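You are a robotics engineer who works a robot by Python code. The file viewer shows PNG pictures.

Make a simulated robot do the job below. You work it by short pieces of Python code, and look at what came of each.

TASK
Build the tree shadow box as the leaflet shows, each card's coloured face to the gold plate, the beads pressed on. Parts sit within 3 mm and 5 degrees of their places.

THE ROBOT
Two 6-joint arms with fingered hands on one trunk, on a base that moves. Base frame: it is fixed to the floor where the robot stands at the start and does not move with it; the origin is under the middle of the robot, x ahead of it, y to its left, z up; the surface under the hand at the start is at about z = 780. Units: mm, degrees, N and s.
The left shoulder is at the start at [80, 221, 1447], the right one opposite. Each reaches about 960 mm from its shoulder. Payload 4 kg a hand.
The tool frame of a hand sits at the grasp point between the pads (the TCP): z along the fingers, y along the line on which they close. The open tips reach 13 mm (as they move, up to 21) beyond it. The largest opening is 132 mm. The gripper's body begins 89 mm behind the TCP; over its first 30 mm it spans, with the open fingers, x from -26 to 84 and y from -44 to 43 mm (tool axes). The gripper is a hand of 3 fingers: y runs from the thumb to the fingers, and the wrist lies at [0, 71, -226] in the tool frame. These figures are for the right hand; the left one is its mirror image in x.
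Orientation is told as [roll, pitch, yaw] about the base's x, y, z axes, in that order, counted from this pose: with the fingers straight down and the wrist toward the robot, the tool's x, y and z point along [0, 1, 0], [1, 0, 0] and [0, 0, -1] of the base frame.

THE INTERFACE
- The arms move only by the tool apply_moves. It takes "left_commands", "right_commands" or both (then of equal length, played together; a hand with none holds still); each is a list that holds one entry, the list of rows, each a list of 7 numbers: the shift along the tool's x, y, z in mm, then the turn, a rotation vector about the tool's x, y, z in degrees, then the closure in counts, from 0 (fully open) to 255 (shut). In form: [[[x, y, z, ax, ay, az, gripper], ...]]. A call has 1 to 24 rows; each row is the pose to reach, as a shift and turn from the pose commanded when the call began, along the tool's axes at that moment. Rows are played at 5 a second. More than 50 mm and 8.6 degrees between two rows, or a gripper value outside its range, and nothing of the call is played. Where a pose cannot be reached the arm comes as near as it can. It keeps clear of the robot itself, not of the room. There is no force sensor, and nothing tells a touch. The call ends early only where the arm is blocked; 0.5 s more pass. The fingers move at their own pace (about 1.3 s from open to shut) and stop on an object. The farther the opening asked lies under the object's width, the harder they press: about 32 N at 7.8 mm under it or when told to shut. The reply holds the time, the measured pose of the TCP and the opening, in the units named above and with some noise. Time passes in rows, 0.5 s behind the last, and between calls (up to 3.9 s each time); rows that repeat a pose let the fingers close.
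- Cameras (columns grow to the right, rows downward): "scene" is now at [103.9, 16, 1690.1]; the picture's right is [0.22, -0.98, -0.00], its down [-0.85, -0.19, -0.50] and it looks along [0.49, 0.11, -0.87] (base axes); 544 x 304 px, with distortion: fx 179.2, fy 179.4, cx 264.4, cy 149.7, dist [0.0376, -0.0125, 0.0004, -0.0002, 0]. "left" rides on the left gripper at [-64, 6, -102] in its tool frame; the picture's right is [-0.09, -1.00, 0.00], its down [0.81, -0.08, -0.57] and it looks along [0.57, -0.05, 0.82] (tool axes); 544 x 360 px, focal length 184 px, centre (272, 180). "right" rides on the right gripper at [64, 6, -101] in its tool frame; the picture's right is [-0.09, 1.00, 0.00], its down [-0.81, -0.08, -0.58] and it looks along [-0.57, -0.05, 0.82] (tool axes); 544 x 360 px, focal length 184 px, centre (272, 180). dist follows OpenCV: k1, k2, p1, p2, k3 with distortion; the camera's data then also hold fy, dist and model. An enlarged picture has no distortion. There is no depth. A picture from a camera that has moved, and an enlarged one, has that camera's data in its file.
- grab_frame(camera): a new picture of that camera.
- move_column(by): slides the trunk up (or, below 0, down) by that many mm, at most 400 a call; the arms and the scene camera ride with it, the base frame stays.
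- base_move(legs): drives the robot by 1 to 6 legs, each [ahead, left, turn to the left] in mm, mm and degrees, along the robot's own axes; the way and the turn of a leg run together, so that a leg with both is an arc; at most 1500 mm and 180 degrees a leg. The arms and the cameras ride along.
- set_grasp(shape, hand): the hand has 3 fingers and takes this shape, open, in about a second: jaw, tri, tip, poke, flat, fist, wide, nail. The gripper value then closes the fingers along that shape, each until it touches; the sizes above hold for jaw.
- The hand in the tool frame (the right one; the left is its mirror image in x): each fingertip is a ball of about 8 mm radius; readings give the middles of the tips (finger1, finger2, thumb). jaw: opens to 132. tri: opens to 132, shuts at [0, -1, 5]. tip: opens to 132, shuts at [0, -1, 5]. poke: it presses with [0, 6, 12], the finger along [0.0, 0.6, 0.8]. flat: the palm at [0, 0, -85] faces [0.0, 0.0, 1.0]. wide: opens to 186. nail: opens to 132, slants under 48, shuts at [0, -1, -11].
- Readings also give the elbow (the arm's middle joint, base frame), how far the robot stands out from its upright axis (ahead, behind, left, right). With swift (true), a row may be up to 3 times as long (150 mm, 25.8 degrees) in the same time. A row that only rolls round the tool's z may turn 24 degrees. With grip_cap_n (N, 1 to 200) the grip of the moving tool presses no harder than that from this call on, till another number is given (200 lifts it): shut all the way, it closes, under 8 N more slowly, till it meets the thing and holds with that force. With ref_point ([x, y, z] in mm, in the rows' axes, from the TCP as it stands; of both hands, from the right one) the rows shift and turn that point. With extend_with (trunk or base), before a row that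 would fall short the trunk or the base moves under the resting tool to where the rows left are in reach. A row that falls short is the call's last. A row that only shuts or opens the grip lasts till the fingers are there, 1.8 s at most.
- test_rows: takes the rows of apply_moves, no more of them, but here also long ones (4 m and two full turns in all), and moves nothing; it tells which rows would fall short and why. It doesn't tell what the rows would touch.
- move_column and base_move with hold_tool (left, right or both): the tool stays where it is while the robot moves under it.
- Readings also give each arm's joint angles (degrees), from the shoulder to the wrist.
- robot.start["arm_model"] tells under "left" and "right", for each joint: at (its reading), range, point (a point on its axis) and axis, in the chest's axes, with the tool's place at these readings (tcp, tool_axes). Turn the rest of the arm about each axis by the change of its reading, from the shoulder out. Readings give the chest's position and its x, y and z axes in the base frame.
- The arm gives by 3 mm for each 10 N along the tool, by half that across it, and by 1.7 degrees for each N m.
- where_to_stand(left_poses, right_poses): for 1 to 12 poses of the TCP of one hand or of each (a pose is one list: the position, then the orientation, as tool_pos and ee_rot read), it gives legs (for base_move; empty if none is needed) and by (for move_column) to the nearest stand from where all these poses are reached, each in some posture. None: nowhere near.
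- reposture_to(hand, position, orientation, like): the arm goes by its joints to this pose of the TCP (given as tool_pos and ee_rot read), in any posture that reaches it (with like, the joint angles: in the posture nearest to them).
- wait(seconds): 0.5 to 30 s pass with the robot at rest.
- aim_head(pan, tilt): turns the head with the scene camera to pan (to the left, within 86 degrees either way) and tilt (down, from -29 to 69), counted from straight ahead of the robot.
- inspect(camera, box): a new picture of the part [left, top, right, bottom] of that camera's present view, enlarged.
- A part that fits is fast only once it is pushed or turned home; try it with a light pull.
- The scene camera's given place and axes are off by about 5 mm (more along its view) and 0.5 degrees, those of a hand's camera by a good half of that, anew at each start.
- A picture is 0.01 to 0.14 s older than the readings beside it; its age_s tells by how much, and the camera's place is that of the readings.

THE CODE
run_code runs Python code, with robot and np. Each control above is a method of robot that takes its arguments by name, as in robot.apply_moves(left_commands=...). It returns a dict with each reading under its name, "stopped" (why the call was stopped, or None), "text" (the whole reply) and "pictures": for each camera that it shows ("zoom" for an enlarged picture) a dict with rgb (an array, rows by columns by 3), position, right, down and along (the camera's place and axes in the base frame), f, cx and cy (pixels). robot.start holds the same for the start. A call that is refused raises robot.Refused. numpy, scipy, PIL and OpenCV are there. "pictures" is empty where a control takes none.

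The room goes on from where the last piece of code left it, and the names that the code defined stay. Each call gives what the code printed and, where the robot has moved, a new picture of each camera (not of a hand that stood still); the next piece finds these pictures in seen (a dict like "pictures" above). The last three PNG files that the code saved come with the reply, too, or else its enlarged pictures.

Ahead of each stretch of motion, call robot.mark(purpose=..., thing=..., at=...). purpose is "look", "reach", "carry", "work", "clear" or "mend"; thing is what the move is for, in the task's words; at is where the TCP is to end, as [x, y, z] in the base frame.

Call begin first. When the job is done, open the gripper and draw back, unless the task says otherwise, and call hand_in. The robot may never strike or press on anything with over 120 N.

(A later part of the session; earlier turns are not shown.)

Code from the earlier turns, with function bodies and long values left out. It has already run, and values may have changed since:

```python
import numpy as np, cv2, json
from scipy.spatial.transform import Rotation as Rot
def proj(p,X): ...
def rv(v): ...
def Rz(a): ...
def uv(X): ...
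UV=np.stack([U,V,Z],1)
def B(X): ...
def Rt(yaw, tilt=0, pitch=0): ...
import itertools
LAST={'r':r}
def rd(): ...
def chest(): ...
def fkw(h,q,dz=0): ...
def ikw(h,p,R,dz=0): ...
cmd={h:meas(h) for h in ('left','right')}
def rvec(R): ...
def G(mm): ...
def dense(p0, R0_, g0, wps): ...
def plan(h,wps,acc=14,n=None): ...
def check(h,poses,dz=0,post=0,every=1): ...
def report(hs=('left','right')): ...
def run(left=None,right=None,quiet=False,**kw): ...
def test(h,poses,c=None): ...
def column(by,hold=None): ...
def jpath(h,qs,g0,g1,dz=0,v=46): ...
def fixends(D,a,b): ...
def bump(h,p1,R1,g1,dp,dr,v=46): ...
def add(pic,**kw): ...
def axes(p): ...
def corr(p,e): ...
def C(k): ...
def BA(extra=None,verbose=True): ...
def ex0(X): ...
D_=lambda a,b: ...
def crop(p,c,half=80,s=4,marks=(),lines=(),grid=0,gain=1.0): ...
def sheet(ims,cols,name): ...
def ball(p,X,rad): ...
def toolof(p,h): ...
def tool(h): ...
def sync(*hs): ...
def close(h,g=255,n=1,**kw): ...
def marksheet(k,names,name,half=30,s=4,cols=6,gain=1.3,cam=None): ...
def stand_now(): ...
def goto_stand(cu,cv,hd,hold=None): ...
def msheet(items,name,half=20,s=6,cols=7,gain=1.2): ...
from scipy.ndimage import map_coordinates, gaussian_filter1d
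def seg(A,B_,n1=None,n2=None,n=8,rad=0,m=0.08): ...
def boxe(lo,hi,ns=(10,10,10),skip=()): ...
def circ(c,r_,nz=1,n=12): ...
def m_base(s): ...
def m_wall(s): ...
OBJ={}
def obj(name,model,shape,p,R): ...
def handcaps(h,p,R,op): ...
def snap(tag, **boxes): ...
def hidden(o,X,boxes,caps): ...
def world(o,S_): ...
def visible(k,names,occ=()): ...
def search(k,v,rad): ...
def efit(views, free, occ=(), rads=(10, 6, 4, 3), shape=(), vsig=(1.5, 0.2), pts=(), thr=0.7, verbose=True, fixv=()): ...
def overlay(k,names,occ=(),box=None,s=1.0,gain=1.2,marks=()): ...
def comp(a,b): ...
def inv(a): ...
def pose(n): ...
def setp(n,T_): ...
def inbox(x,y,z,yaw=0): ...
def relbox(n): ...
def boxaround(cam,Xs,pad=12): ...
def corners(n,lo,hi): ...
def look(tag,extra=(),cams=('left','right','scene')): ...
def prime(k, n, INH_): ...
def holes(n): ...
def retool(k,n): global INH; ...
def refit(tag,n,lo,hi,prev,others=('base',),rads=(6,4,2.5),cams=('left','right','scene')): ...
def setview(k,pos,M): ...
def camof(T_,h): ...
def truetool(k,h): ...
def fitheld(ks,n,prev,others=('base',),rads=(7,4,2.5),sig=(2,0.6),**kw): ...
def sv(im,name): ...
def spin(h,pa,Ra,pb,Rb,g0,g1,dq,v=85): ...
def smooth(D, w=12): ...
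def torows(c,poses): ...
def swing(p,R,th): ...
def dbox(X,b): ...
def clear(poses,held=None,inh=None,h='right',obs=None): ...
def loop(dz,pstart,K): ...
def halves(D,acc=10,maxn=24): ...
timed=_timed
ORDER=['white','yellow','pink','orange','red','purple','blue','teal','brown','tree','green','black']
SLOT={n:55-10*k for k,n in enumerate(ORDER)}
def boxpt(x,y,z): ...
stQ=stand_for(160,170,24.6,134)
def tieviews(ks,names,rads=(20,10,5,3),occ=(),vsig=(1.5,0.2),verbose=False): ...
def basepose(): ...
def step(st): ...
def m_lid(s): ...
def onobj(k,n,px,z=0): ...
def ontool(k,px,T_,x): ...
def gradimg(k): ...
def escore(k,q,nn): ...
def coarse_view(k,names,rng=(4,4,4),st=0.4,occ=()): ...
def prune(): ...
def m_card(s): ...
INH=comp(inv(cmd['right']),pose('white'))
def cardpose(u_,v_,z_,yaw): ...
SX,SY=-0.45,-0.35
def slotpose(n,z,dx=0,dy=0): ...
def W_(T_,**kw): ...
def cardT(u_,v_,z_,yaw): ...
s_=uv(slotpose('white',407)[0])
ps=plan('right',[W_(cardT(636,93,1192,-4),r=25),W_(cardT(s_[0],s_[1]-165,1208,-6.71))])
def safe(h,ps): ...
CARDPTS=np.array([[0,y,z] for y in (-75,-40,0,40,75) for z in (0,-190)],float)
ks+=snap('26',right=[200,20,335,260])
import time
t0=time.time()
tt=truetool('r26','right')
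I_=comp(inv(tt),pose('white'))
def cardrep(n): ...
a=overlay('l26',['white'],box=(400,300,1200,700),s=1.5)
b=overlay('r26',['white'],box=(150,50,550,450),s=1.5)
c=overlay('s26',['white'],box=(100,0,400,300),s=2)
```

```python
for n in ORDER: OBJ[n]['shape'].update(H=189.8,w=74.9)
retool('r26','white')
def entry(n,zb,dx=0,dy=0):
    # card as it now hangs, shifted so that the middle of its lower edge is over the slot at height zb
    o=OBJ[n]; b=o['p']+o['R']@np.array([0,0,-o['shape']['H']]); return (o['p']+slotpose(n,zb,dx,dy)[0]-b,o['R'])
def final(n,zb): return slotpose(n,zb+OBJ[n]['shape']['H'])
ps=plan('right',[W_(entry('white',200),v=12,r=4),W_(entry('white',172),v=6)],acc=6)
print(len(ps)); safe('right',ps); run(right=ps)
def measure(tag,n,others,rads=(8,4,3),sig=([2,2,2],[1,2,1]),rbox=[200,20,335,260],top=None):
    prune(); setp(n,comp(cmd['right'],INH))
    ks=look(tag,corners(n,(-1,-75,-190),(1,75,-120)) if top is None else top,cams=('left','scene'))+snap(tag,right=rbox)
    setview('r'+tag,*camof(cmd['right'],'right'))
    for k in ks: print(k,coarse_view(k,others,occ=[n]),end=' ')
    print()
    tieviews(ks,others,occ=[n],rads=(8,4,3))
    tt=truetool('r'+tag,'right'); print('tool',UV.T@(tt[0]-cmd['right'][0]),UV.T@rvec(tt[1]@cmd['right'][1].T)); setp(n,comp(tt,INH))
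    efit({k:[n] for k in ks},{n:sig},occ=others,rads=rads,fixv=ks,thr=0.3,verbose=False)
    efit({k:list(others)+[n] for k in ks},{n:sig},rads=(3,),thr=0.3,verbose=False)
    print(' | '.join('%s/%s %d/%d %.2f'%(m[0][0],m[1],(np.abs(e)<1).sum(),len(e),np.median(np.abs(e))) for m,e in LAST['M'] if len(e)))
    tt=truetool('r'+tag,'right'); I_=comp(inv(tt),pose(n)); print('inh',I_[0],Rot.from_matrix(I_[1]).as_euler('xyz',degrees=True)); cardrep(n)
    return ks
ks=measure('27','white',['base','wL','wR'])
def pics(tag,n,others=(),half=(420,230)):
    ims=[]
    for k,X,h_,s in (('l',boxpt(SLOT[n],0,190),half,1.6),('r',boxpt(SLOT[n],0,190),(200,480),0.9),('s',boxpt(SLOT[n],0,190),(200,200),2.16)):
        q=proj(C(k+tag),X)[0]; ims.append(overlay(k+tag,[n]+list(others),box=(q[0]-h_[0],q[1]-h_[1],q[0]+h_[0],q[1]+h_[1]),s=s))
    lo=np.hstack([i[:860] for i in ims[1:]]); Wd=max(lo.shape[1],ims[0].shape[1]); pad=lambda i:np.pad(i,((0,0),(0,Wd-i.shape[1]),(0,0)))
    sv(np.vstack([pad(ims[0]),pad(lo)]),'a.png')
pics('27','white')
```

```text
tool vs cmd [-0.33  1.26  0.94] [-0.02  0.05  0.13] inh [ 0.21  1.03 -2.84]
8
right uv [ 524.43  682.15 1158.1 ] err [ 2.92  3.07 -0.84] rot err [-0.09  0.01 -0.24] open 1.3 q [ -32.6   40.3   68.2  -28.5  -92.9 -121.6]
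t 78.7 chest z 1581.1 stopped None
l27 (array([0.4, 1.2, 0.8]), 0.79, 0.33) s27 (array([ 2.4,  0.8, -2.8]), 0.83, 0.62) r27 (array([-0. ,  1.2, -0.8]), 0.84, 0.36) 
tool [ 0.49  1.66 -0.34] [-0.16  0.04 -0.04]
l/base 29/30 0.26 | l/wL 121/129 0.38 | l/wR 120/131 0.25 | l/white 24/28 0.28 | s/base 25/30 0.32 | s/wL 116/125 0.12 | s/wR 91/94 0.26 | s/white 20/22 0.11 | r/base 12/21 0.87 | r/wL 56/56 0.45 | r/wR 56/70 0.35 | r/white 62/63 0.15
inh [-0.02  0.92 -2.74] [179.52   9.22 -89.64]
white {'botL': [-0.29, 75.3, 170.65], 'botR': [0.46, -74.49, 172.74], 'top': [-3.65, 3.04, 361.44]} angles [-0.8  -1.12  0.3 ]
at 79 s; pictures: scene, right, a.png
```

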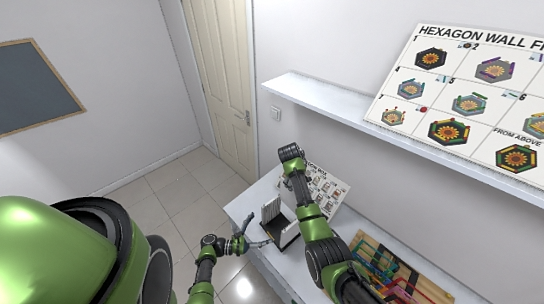

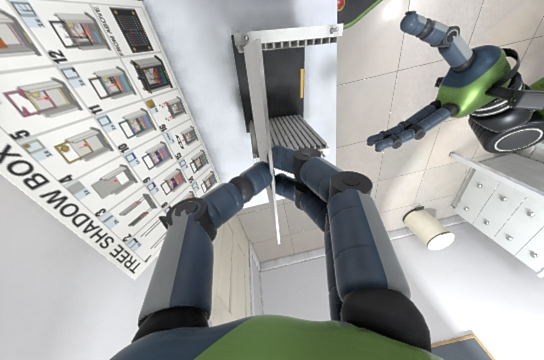

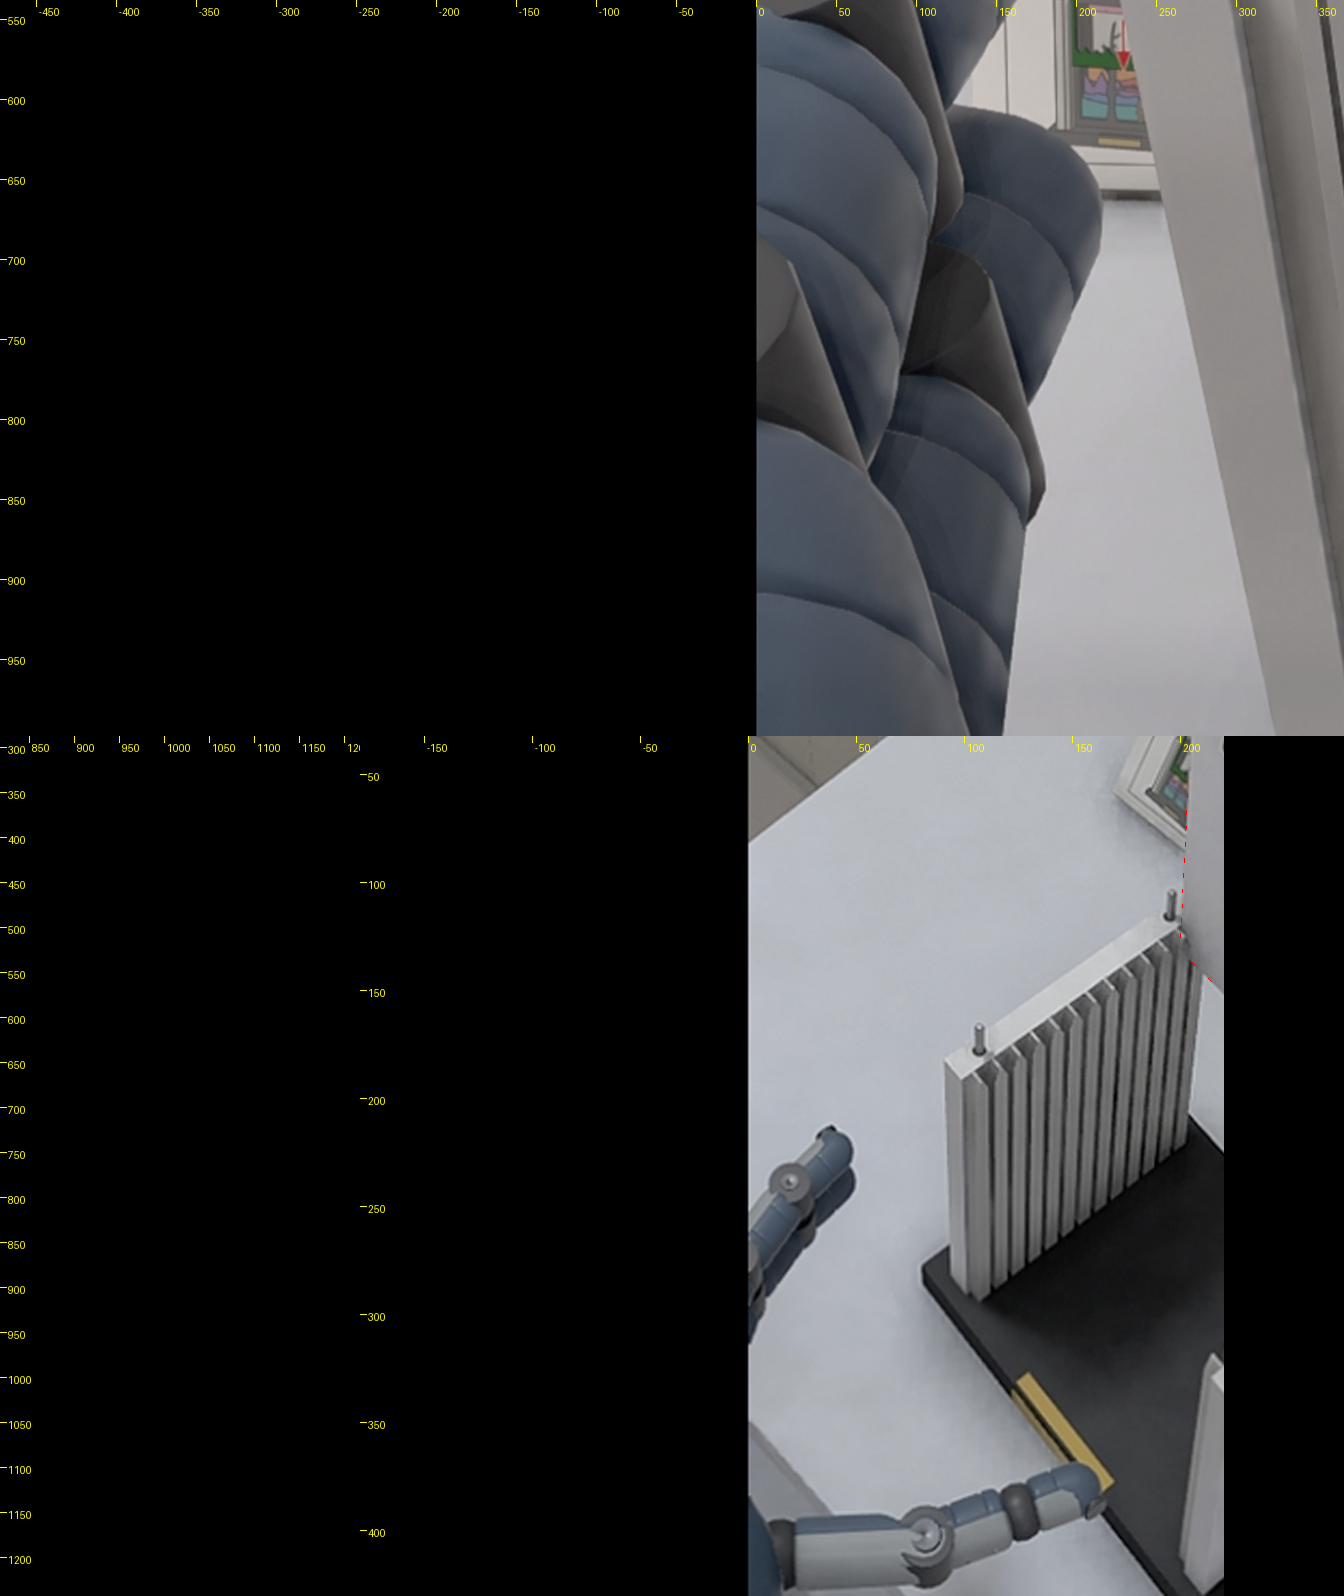

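```python
def pics(tag,n,others=(),half=(520,230),z=190):
    ims=[]; X=inbox(SLOT[n],0,z)[0]
    for k,h_,s in (('l',half,1.3),('r',(200,480),0.9),('s',(200,200),2.16)):
        q=proj(C(k+tag),X)[0]; ims.append(overlay(k+tag,[n]+list(others),box=(q[0]-h_[0],q[1]-h_[1],q[0]+h_[0],q[1]+h_[1]),s=s))
    lo=np.hstack([i[:860] for i in ims[1:]]); Wd=max(lo.shape[1],ims[0].shape[1]); pad=lambda i:np.pad(i,((0,0),(0,Wd-i.shape[1]),(0,0)))
    sv(np.vstack([pad(ims[0]),pad(lo)]),'a.png')
retool('r27','white')
ps=plan('right',[W_(final('white',130),v=14,r=10),W_(final('white',4),v=24)],acc=8)
print(len(ps)); safe('right',ps); run(right=ps)
ks=measure('28','white',['base','wL','wR'],top=corners('white',(-1,-75,-190),(1,75,20)),rbox=[190,0,400,300])
pics('28','white',['wL','wR'])
```

```text
tool vs cmd [ 0.42  1.7  -0.2 ] [-0.17  0.02 -0.03] inh [-0.02  0.92 -2.74]
11
right uv [526.06 678.23 989.7 ] err [ 0.9   0.85 -1.39] rot err [-0.05 -0.11 -0.13] open 1.0 q [ -31.6   41.5   38.1  -29.5  -67.  -107.8]
t 81.2 chest z 1581.1 stopped None
l28 (array([-0. ,  1.2,  1.2]), 0.77, 0.31) s28 (array([ 2.8,  1.2, -4. ]), 0.8, 0.59) r28 (array([-0. ,  0.4,  0.8]), 0.84, 0.28) 
tool [0.17 0.14 0.87] [-0.02  0.05 -0.08]
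l/base 19/20 0.32 | l/wL 110/118 0.29 | l/wR 109/118 0.19 | l/white 37/47 0.15 | s/base 17/23 0.24 | s/wL 108/116 0.16 | s/wR 88/89 0.23 | s/white 12/19 0.25 | r/base 8/24 2.21 | r/wL 55/58 0.44 | r/wR 17/25 0.47 | r/white 55/56 0.09
inh [-0.03  0.69 -2.72] [179.66   9.24 -89.65]
white {'botL': [0.38, 75.44, 4.96], 'botR': [0.21, -74.36, 4.69], 'top': [0.36, 0.2, 194.62]} angles [ 0.1   0.02 -0.06]
at 81 s; pictures: scene, right, a.png
```

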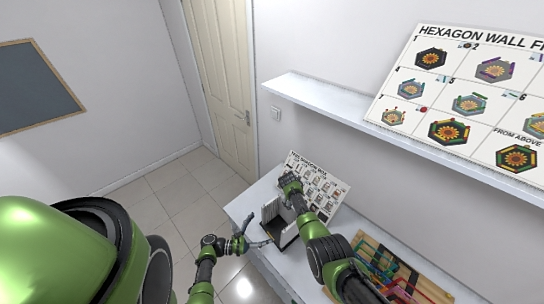

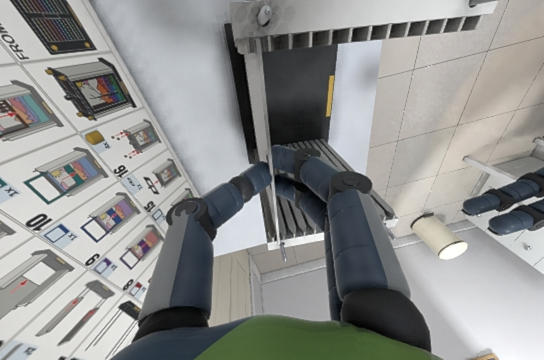

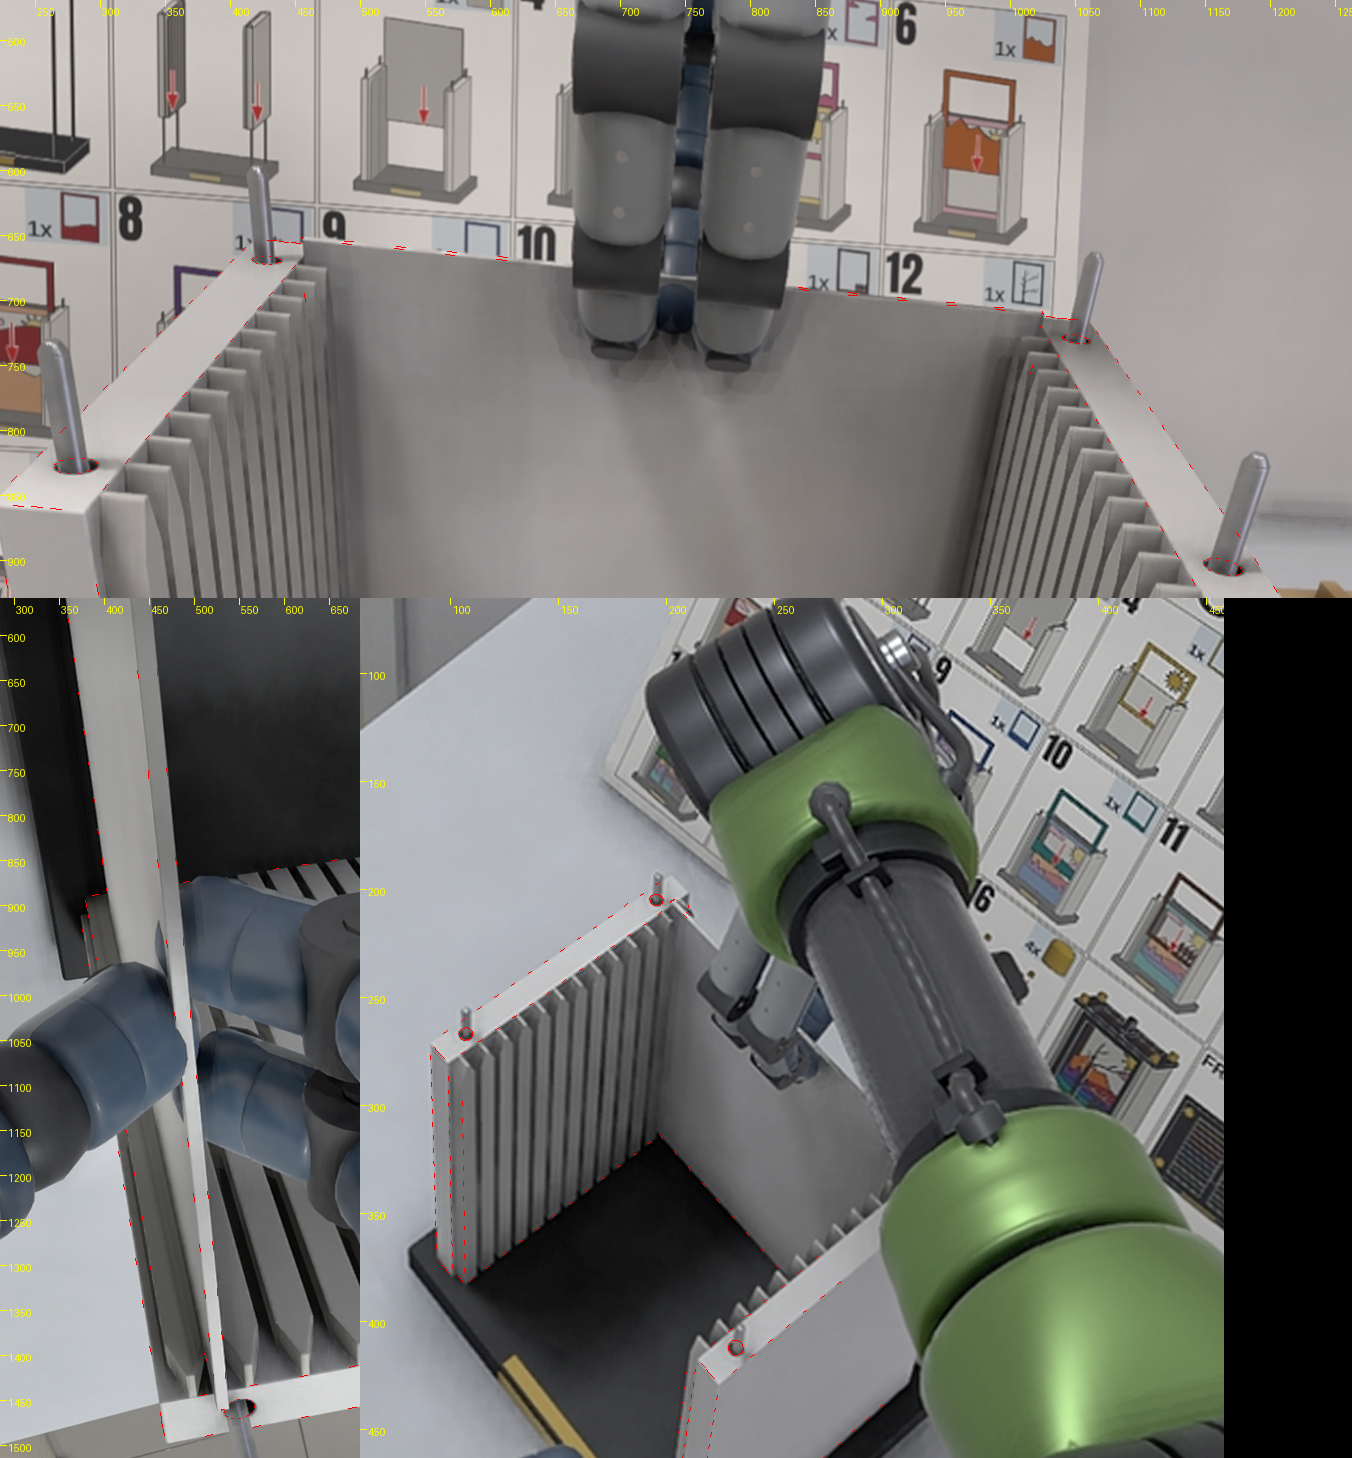

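```python
retool('r28','white')
GO=G(7)
def above(n,dz=36,pitch=0):
    q=uv(OBJ[n]['p']); return B([q[0],q[1],975.2+dz]),Rt(179.7,0,pitch)
def leave_to(n,shift=0):
    p0,R0_=cmd['right']; a=uv(p0); p1,R1=above(n); b=uv(p1)+[0,shift,0]
    D=dense(p0,R0_,GO,[dict(p=B([a[0],a[1],1042]),v=22,r=18),dict(p=B([b[0],b[1]+25,1042]),R=R1,r=20),dict(p=B(b),v=25)])
    return timed(D,12)
t_=W_(final('white',0.6)); ps=plan('right',[dict(t_,v=3)],acc=3); print(len(ps))
run(right=ps,quiet=True)
robot.mark(purpose='clear',thing='white card',at=[float(x) for x in cmd['right'][0]+[0,0,45]])
close('right',GO); print(rd()['right_fingertips'])
ps=leave_to('yellow'); print(len(ps)); safe('right',ps); clear(ps[4:])
robot.mark(purpose='reach',thing='yellow card',at=[float(x) for x in OBJ['yellow']['p']])
run(right=ps)
setp('white',final('white',0))
```

```text
tool vs cmd [0.16 0.17 0.87] [-0.03  0.05 -0.08] inh [-0.03  0.69 -2.72]
3
right uv [526.51 679.28 987.4 ] err [ 1.58  1.89 -0.34] rot err [ 0.18 -0.16 -0.13] open 4.7 q [ -31.7   42.1   36.3  -29.9  -65.9 -107.1]
t 82.9 chest z 1581.1 stopped None
[[11.5, 9.9, 5.3], [-12.1, 9.3, 5.2], [0.0, -8.5, 3.0]]
15
{'cards': (19, 10), 'leaf': (110, 0), 'rods': (18, 0), 'lefthand': (133, 0)}
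right uv [ 492.18  265.34 1009.5 ] err [-1.24  2.54 -1.7 ] rot err [ 0.2 -0.2 -0.1] open 7.7 q [   5.5  -15.7  116.2  -14.2  -62.7 -157.7]
t 87.1 chest z 1580.6 stopped None
at 87 s; pictures: scene, right
```

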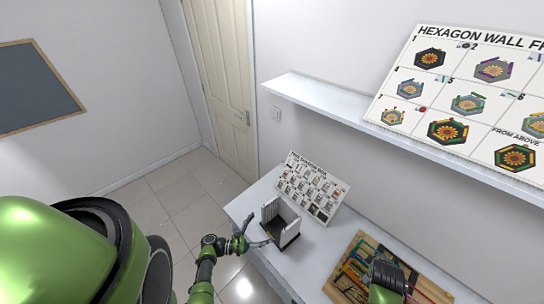

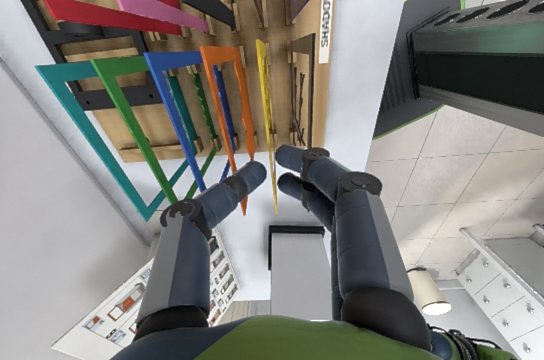

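```python
print(rd()['right_fingertips'])
LEFTCOL=['tree','yellow','orange','blue','green','teal']; RIGHTCOL=['purple','brown','black','pink','red','white']; DONE=['white']
def rackmeasure(tag,n,rbox=[120,10,400,240]):
    prune(); k=snap(tag,right=rbox)[0]; setview(k,*camof(cmd['right'],'right'))
    col=LEFTCOL if n in LEFTCOL else RIGHTCOL
    nm=[c for c in col if c not in DONE]; oc=[c for c in LEFTCOL+RIGHTCOL if c not in DONE and c not in nm]
    print(coarse_view(k,nm+['lid'],occ=oc,rng=(5,5,5),st=0.5))
    efit({k:nm+['lid']},{},occ=oc,rads=(8,4,3),vsig=(2.5,0.25),verbose=False)
    print(' | '.join('%s %d/%d %.2f'%(m[1],(np.abs(e)<1).sum(),len(e),np.median(np.abs(e))) for m,e in LAST['M'] if len(e)))
    tt=truetool(k,'right'); print('tool',uv(tt[0]),UV.T@(tt[0]-cmd['right'][0]),UV.T@rvec(tt[1]@cmd['right'][1].T))
    p0=uv(OBJ[n]['p']); efit({k:[n]},{n:([1.5,1,.1],[.1,.7,.4])},occ=[c for c in nm if c!=n]+oc,rads=(6,3),fixv=[k],verbose=False)
    print(n,uv(OBJ[n]['p']),'moved',uv(OBJ[n]['p'])-p0,Rot.from_matrix(UV.T@OBJ[n]['R']).as_euler('xyz',degrees=True),[( (np.abs(e)<1).sum(),len(e)) for m,e in LAST['M']])
    sv(overlay(k,nm+['lid'],occ=oc,s=0.9),'a.png'); return tt
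tt=rackmeasure('29','yellow')
```

```text
[[12.0, 10.9, 5.0], [-11.7, 11.0, 4.7], [0.2, -11.7, 4.0]]
(array([-1.5,  1.5, -1.5]), 0.82, 0.3)
tree 43/47 0.26 | yellow 53/71 0.55 | orange 52/66 0.48 | blue 48/64 0.40 | green 29/42 0.32 | teal 35/42 0.40 | lid 20/20 0.17
tool [ 491.87  264.07 1009.51] [-1.55  1.28 -1.69] [ 0.12 -0.14 -0.09]
yellow [493.36 262.78 975.21] moved [-0.05 -0.01  0.01] [ 0.08 -0.61 -0.27] [(np.int64(67), 78)]
at 87 s; pictures: a.png
```

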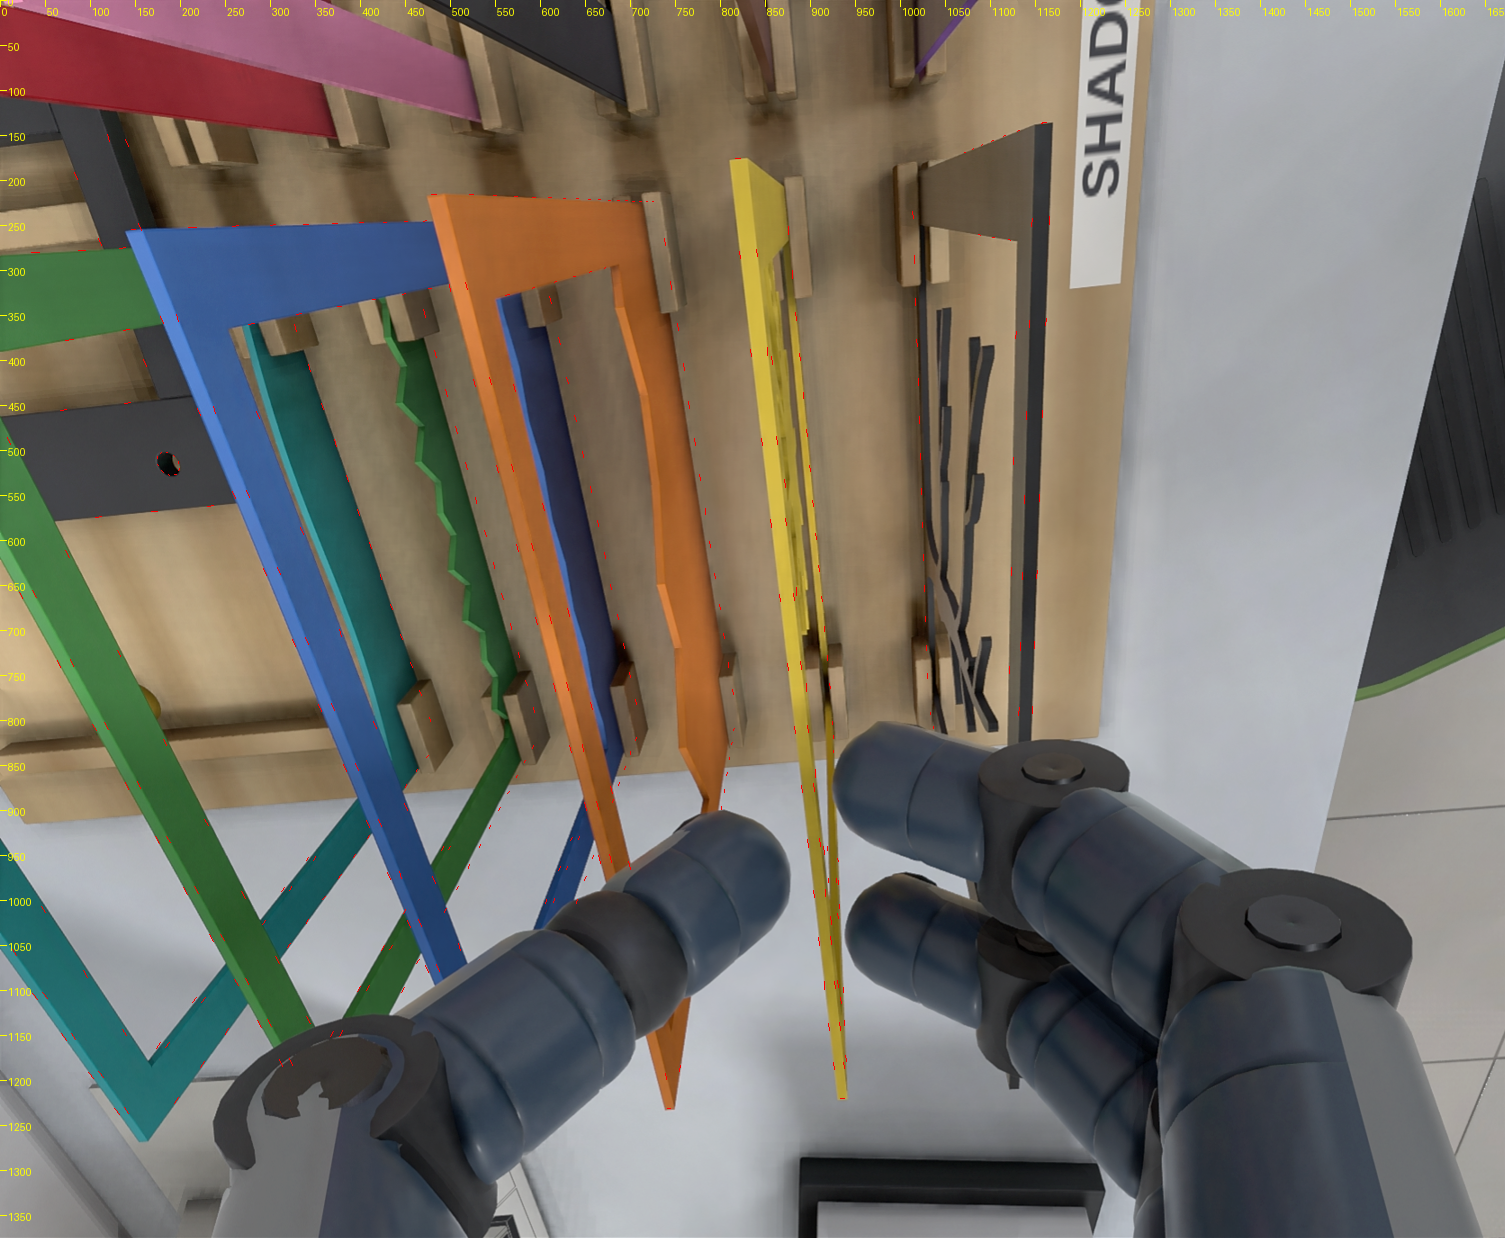

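```python
INH0=(np.array([0,0.8,-2.7]),Rot.from_euler('xyz',[180,9.2,-89.7],degrees=True).as_matrix())
def pick(n,tt,tag,du=-0.35,dz=-0.5):
    global INH
    cmd['right']=tt; q=uv(OBJ[n]['p']); g=np.array([q[0]+du,q[1],975.2+dz])
    ps=plan('right',[dict(p=B(g+[0,0,16]),R=Rt(179.7),v=14,r=6),dict(p=B(g),v=8)],acc=7); safe('right',ps)
    run(right=ps,quiet=True); close('right',255); print(rd()['right_fingertips'])
    k=snap(tag,right=[200,20,335,260])[0]; setview(k,*camof(cmd['right'],'right'))
    OBJ[n]['p']=B([g[0]+.3,g[1],977.4])
    efit({k:[n]},{n:([2,2,1.5],[.5,1.5,1])},rads=(8,4,3),fixv=[k],verbose=False,thr=0.4)
    I_=comp(inv(cmd['right']),pose(n)); print('inh',I_[0],Rot.from_matrix(I_[1]).as_euler('xyz',degrees=True),[((np.abs(e)<1).sum(),len(e)) for m,e in LAST['M']])
    INH=(np.array([I_[0][0],0.8,I_[0][2]]),INH0[1].copy())
    sv(overlay(k,[n],s=0.7),'a.png')
pick('yellow',tt,'30')
```

```text
right uv [492.82 263.23 971.9 ] err [-0.19  0.45 -2.8 ] rot err [ 0.2 -0.   0. ] open 0.2 q [   6.   -15.7  110.2  -14.7  -57.  -156.6]
t 89.5 chest z 1580.5 stopped None
[[11.8, 7.1, 4.0], [-11.5, 6.8, 4.9], [0.2, -5.6, 2.1]]
inh [ 0.26  0.64 -3.85] [-179.96    1.27  -90.09] [(np.int64(61), 67)]
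at 89 s; pictures: scene, right, a.png
```

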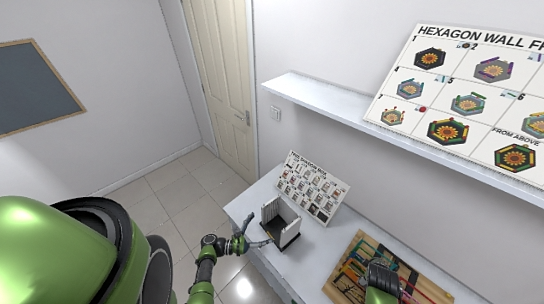

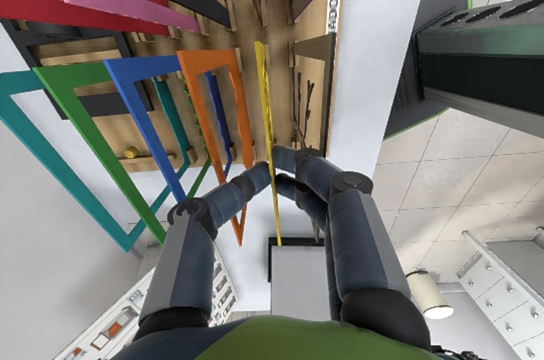

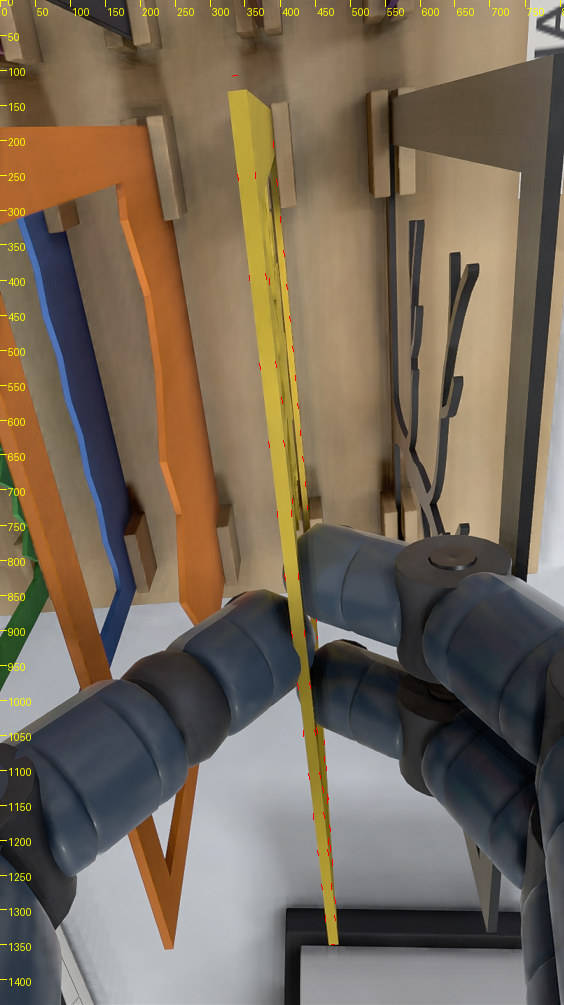

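```python
def ends(k,n,rng=5):
    c=C(k); o=OBJ[n]; out=[]
    for sy in (-1,1):
        ys=sy*(o['shape']['w']+np.arange(-rng,rng,0.05)); pr=0
        for x in (-.4,0,.4):
            q=proj(c,np.array([[x,y,0] for y in ys])@o['R'].T+o['p'])
            pr=pr+np.stack([map_coordinates(c['rgb'][...,i].astype(float),[q[:,1],q[:,0]],order=1,mode='nearest') for i in range(3)],1)
        g=np.linalg.norm(gaussian_filter1d(pr,4,axis=0,order=1),axis=1); i=np.argmax(g*np.exp(-0.5*((np.abs(ys)-o['shape']['w'])/(1.5*rng))**2))
        out.append((k,n,(0,sy*o['shape']['w'],0),proj(c,o['p']+o['R']@np.array([0,ys[i],0]))[0]))
    return out
def gripfit(k,n):
    global INH
    e=ends(k,n); print([np.round(x[3]).tolist() for x in e])
    efit({k:[n]},{n:([2,2,3],[.15,1.5,1])},rads=(4,3),fixv=[k],verbose=False,thr=0.4,pts=e*3)
    I_=comp(inv(cmd['right']),pose(n)); print('inh',I_[0],Rot.from_matrix(I_[1]).as_euler('xyz',degrees=True),[(int((np.abs(e)<1).sum()),len(e)) for m,e in LAST['M']])
    INH=(np.array([I_[0][0],0.8,I_[0][2]]),INH0[1].copy())
gripfit('r30','yellow')
def carry_left(n,zh=200):
    q=uv(OBJ[n]['p']); s=uv(slotpose(n,0)[0])
    return plan('right',[W_(cardT(q[0],q[1],q[2]+16,-0.3),v=12,r=5),W_(cardT(q[0],q[1],q[2]+65,-0.3),v=30,r=30),W_(cardT(q[0]+.2*(s[0]-q[0]),490,1211,-3),r=40),W_(cardT(s[0],s[1],1211,-6.71),r=12),W_(final(n,zh),v=10)],acc=12)
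ps=carry_left('yellow'); print(len(ps)); safe('right',ps); check('right',ps,every=2); clear(ps[8:-4],CARDPTS,INH)
```

```text
[[338.0, 129.0], [476.0, 1349.0]]
inh [-0.91  0.59 -3.06] [-179.98    1.27  -90.09] [(65, 72)]
20
0 [493 263 976] tilt 1 wrist [ 426  263 1204] low 964 d 469 ([6, -15, 111, -14, -59, -158], 14.3)
2 [493 263 983] tilt 5 wrist [ 442  263 1215] low 971 d 470 ([7, -13, 111, -11, -65, -160], 11.7)
4 [493 263 993] tilt 9 wrist [ 458  263 1227] low 979 d 471 ([8, -10, 111, -9, -71, -162], 9.6)
6 [ 493  272 1045] tilt 9 wrist [ 459  272 1279] low 1031 d 436 ([7, -9, 118, -10, -80, -162], 9.9)
8 [ 494  342 1098] tilt 9 wrist [ 460  342 1333] low 1085 d 425 ([-4, -2, 120, -15, -91, -154], 18.4)
10 [ 496  413 1152] tilt 9 wrist [ 462  414 1386] low 1138 d 434 ([-14, 8, 118, -20, -101, -148], 13.5)
12 [ 498  488 1201] tilt 9 wrist [ 464  489 1435] low 1187 d 463 ([-21, 19, 112, -24, -108, -143], 6.5)
14 [ 505  576 1208] tilt 9 wrist [ 471  578 1442] low 1194 d 531 ([-27, 29, 97, -26, -107, -135], 8.4)
16 [ 513  653 1208] tilt 9 wrist [ 479  657 1442] low 1194 d 597 ([-31, 39, 80, -28, -102, -127], 12.9)
18 [ 515  678 1193] tilt 9 wrist [ 481  681 1427] low 1179 d 622 ([-33, 41, 73, -28, -98, -124], 16.5)
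19 [ 515  678 1187] tilt 9 wrist [ 481  681 1421] low 1173 d 624 ([-33, 41, 72, -28, -98, -124], 17.2)
{'cards': (0, 0), 'board': (107, 0), 'rods': (13, 5), 'shelf': (133, 7)}
at 89 s; pictures: scene
```

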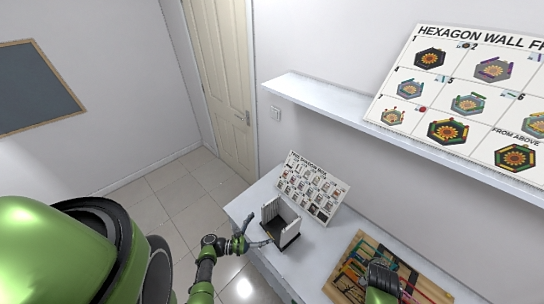

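```python
def carry(n,ps):
    robot.mark(purpose='carry',thing=n+' card',at=[float(x) for x in comp(final(n,20),inv(INH))[0]])
    run(right=ps)
carry('yellow',ps)
ks=measure('31','yellow',['base','wL','wR','white'],rads=(20,12,6,3))
pics('31','yellow',['wL','wR','white'])
```

```text
right uv [ 514.95  677.65 1188.7 ] err [ 0.   -0.    1.91] rot err [ 0.05 -0.01  0.1 ] open 0.2 q [ -32.4   40.6   72.8  -27.5  -97.6 -123.6]
t 94.7 chest z 1581.6 stopped None
l31 (array([-1.2,  0.8,  0.8]), 0.76, 0.32) s31 (array([ 2.8,  1.2, -4. ]), 0.82, 0.63) r31 (array([-0.4, -0.4, -0. ]), 0.77, 0.39) 
tool [ 0.62 -1.56 -0.11] [0.16 0.16 0.1 ]
l/base 20/20 0.49 | l/wL 109/119 0.25 | l/wR 104/118 0.18 | l/white 31/56 0.89 | l/yellow 21/22 0.19 | s/base 19/25 0.33 | s/wL 106/115 0.16 | s/wR 96/97 0.22 | s/white 8/9 0.19 | s/yellow 13/27 1.03 | r/base 23/33 0.70 | r/wL 61/75 0.56 | r/wR 39/55 0.60 | r/white 34/42 0.66 | r/yellow 52/65 0.32
inh [-1.02  2.16 -4.79] [179.7   10.6  -89.85]
yellow {'botL': [3.53, 73.02, 201.59], 'botR': [4.07, -76.78, 201.91], 'top': [-0.21, -1.49, 391.51]} angles [-0.12 -1.21  0.21]
at 95 s; pictures: scene, right, a.png
```

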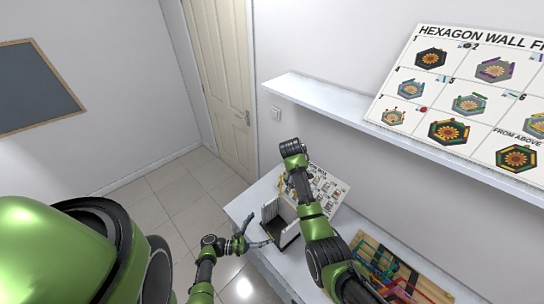

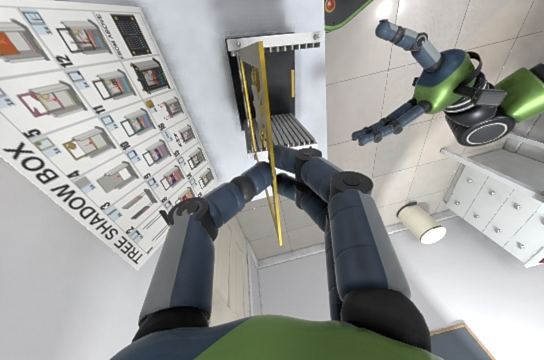

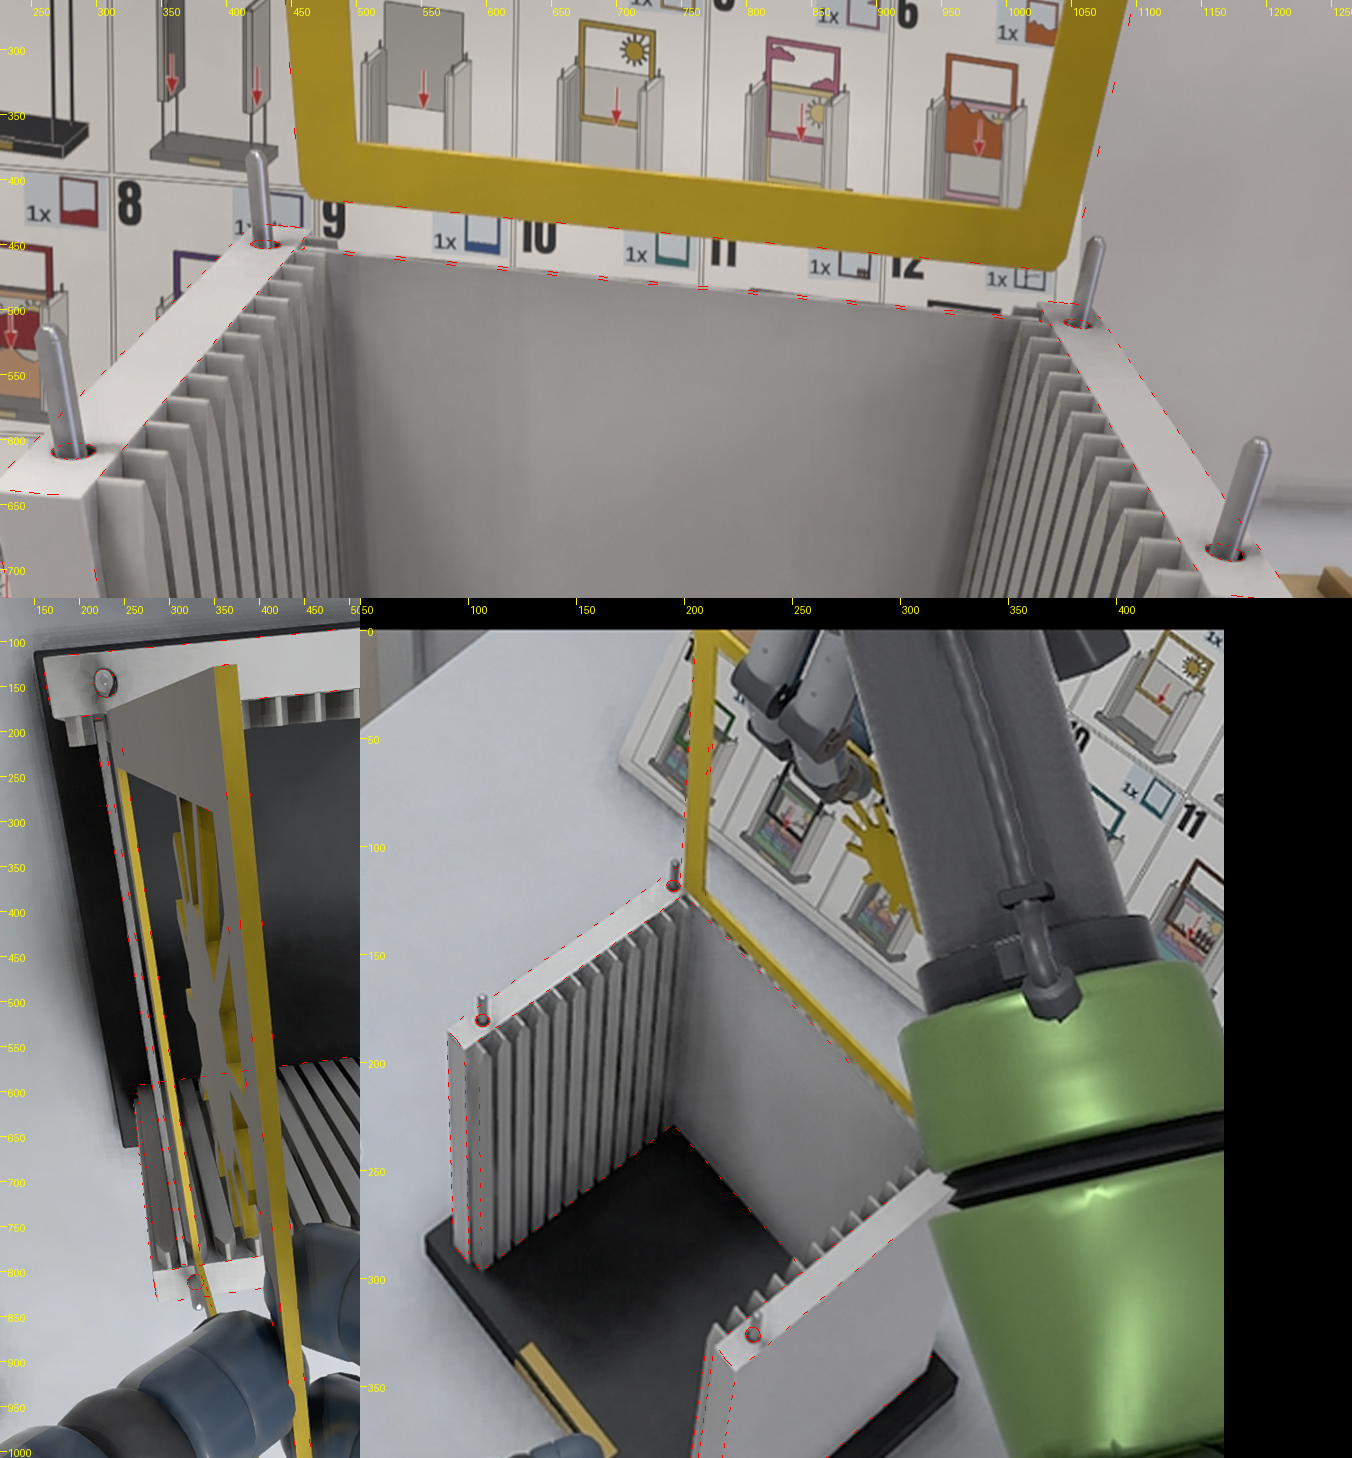

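```python
def coarse_card(ks,n,occ,rp=4,rr=1.6,sp=0.1):
    o=OBJ[n]; S_=o['model'](o['shape'])[0]; vs={k:visible(k,[n],occ)[n] for k in ks}; cs={k:C(k) for k in ks}
    best=(-1,)
    grid=list(itertools.product(np.arange(-rp,rp+.01,sp),np.arange(-rr,rr+.01,sp)))
    Rs=np.array([rv([r_,p_,0]) for p_,r_ in grid]); c0=np.array([0,0,-6.])
    for dz in np.arange(-1.5,1.51,0.5):
        sc=0
        for k,v in vs.items():
            g=S_[v['i'],2]<-40
            if g.sum()<3: continue
            X=np.einsum('gij,nj->gni',Rs,S_[v['i'][g],:3]-c0)+c0+[0,0,dz]; X=X@o['R'].T+o['p']
            q=proj(cs[k],X.reshape(-1,3)).reshape(len(Rs),-1,2); sc=sc+escore(k,q,v['n'][g]).mean(1)*{'l':1,'r':.7,'s':.3}[k[0]]
        i=np.argmax(sc)
        if sc[i]>best[0]: best=(sc[i],grid[i],dz,Rs[i],np.median(sc))
    setp(n,(o['p']+o['R']@(c0+[0,0,best[2]]-best[3]@c0),o['R']@best[3])); print('coarse',np.round(best[0],2),np.round(best[1],2),best[2],'median',np.round(best[4],2))
def fitcard(ks,n,others,coarse=True):
    k=[k for k in ks if k[0]=='r'][0]; tt=truetool(k,'right'); setp(n,comp(tt,INH))
    e=ends(k,n)
    efit({k:[]},{n:([2,2,3],[.1,.1,1])},rads=(),fixv=[k],verbose=False,pts=e) if False else None
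    if coarse: coarse_card(ks,n,others)
    sig=([2,2,2],[1,2,1])
    efit({k:[n] for k in ks},{n:sig},occ=others,rads=(5,3),fixv=ks,thr=0.3,verbose=False,pts=()) 
    e=ends(k,n,3)
    efit({k:list(others)+[n] for k in ks},{n:sig},rads=(3,),thr=0.3,verbose=False)
    print(' | '.join('%s/%s %d/%d %.2f'%(m[0][0],m[1],(np.abs(e_)<1).sum(),len(e_),np.median(np.abs(e_))) for m,e_ in LAST['M'] if len(e_) and m[1] in (n,'wL','wR')))
    print('ends',[np.round(proj(C(k),OBJ[n]['p']+OBJ[n]['R']@np.array(x[2],float))[0]-x[3],1).tolist() for x in e])
    tt=truetool(k,'right'); I_=comp(inv(tt),pose(n)); print('inh',I_[0],Rot.from_matrix(I_[1]).as_euler('xyz',degrees=True)); cardrep(n)
t0=time.time(); oth=['base','wL','wR','white']
tieviews(ks,['base','wL','wR'],occ=['yellow','white'],rads=(4,3))
fitcard(ks,'yellow',oth); print(time.time()-t0)
pics('31','yellow',['wL','wR','white'])
```

```text
coarse 1.91 [-1.3 -0.1] 1.5 median 0.84
l/wL 108/117 0.26 | l/wR 104/118 0.19 | l/yellow 21/22 0.23 | s/wL 104/115 0.16 | s/wR 96/97 0.22 | s/yellow 14/26 0.94 | r/wL 63/75 0.53 | r/wR 42/54 0.56 | r/yellow 32/45 0.41
ends [[1.9, 27.8], [0.8, 7.6]]
inh [-1.02  0.99 -4.82] [179.72  10.25 -89.81]
yellow {'botL': [3.55, 73.09, 201.59], 'botR': [4.05, -76.71, 201.9], 'top': [0.93, -1.42, 391.52]} angles [-0.12 -0.87  0.19]
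3.5765020847320557
at 95 s; pictures: a.png
```

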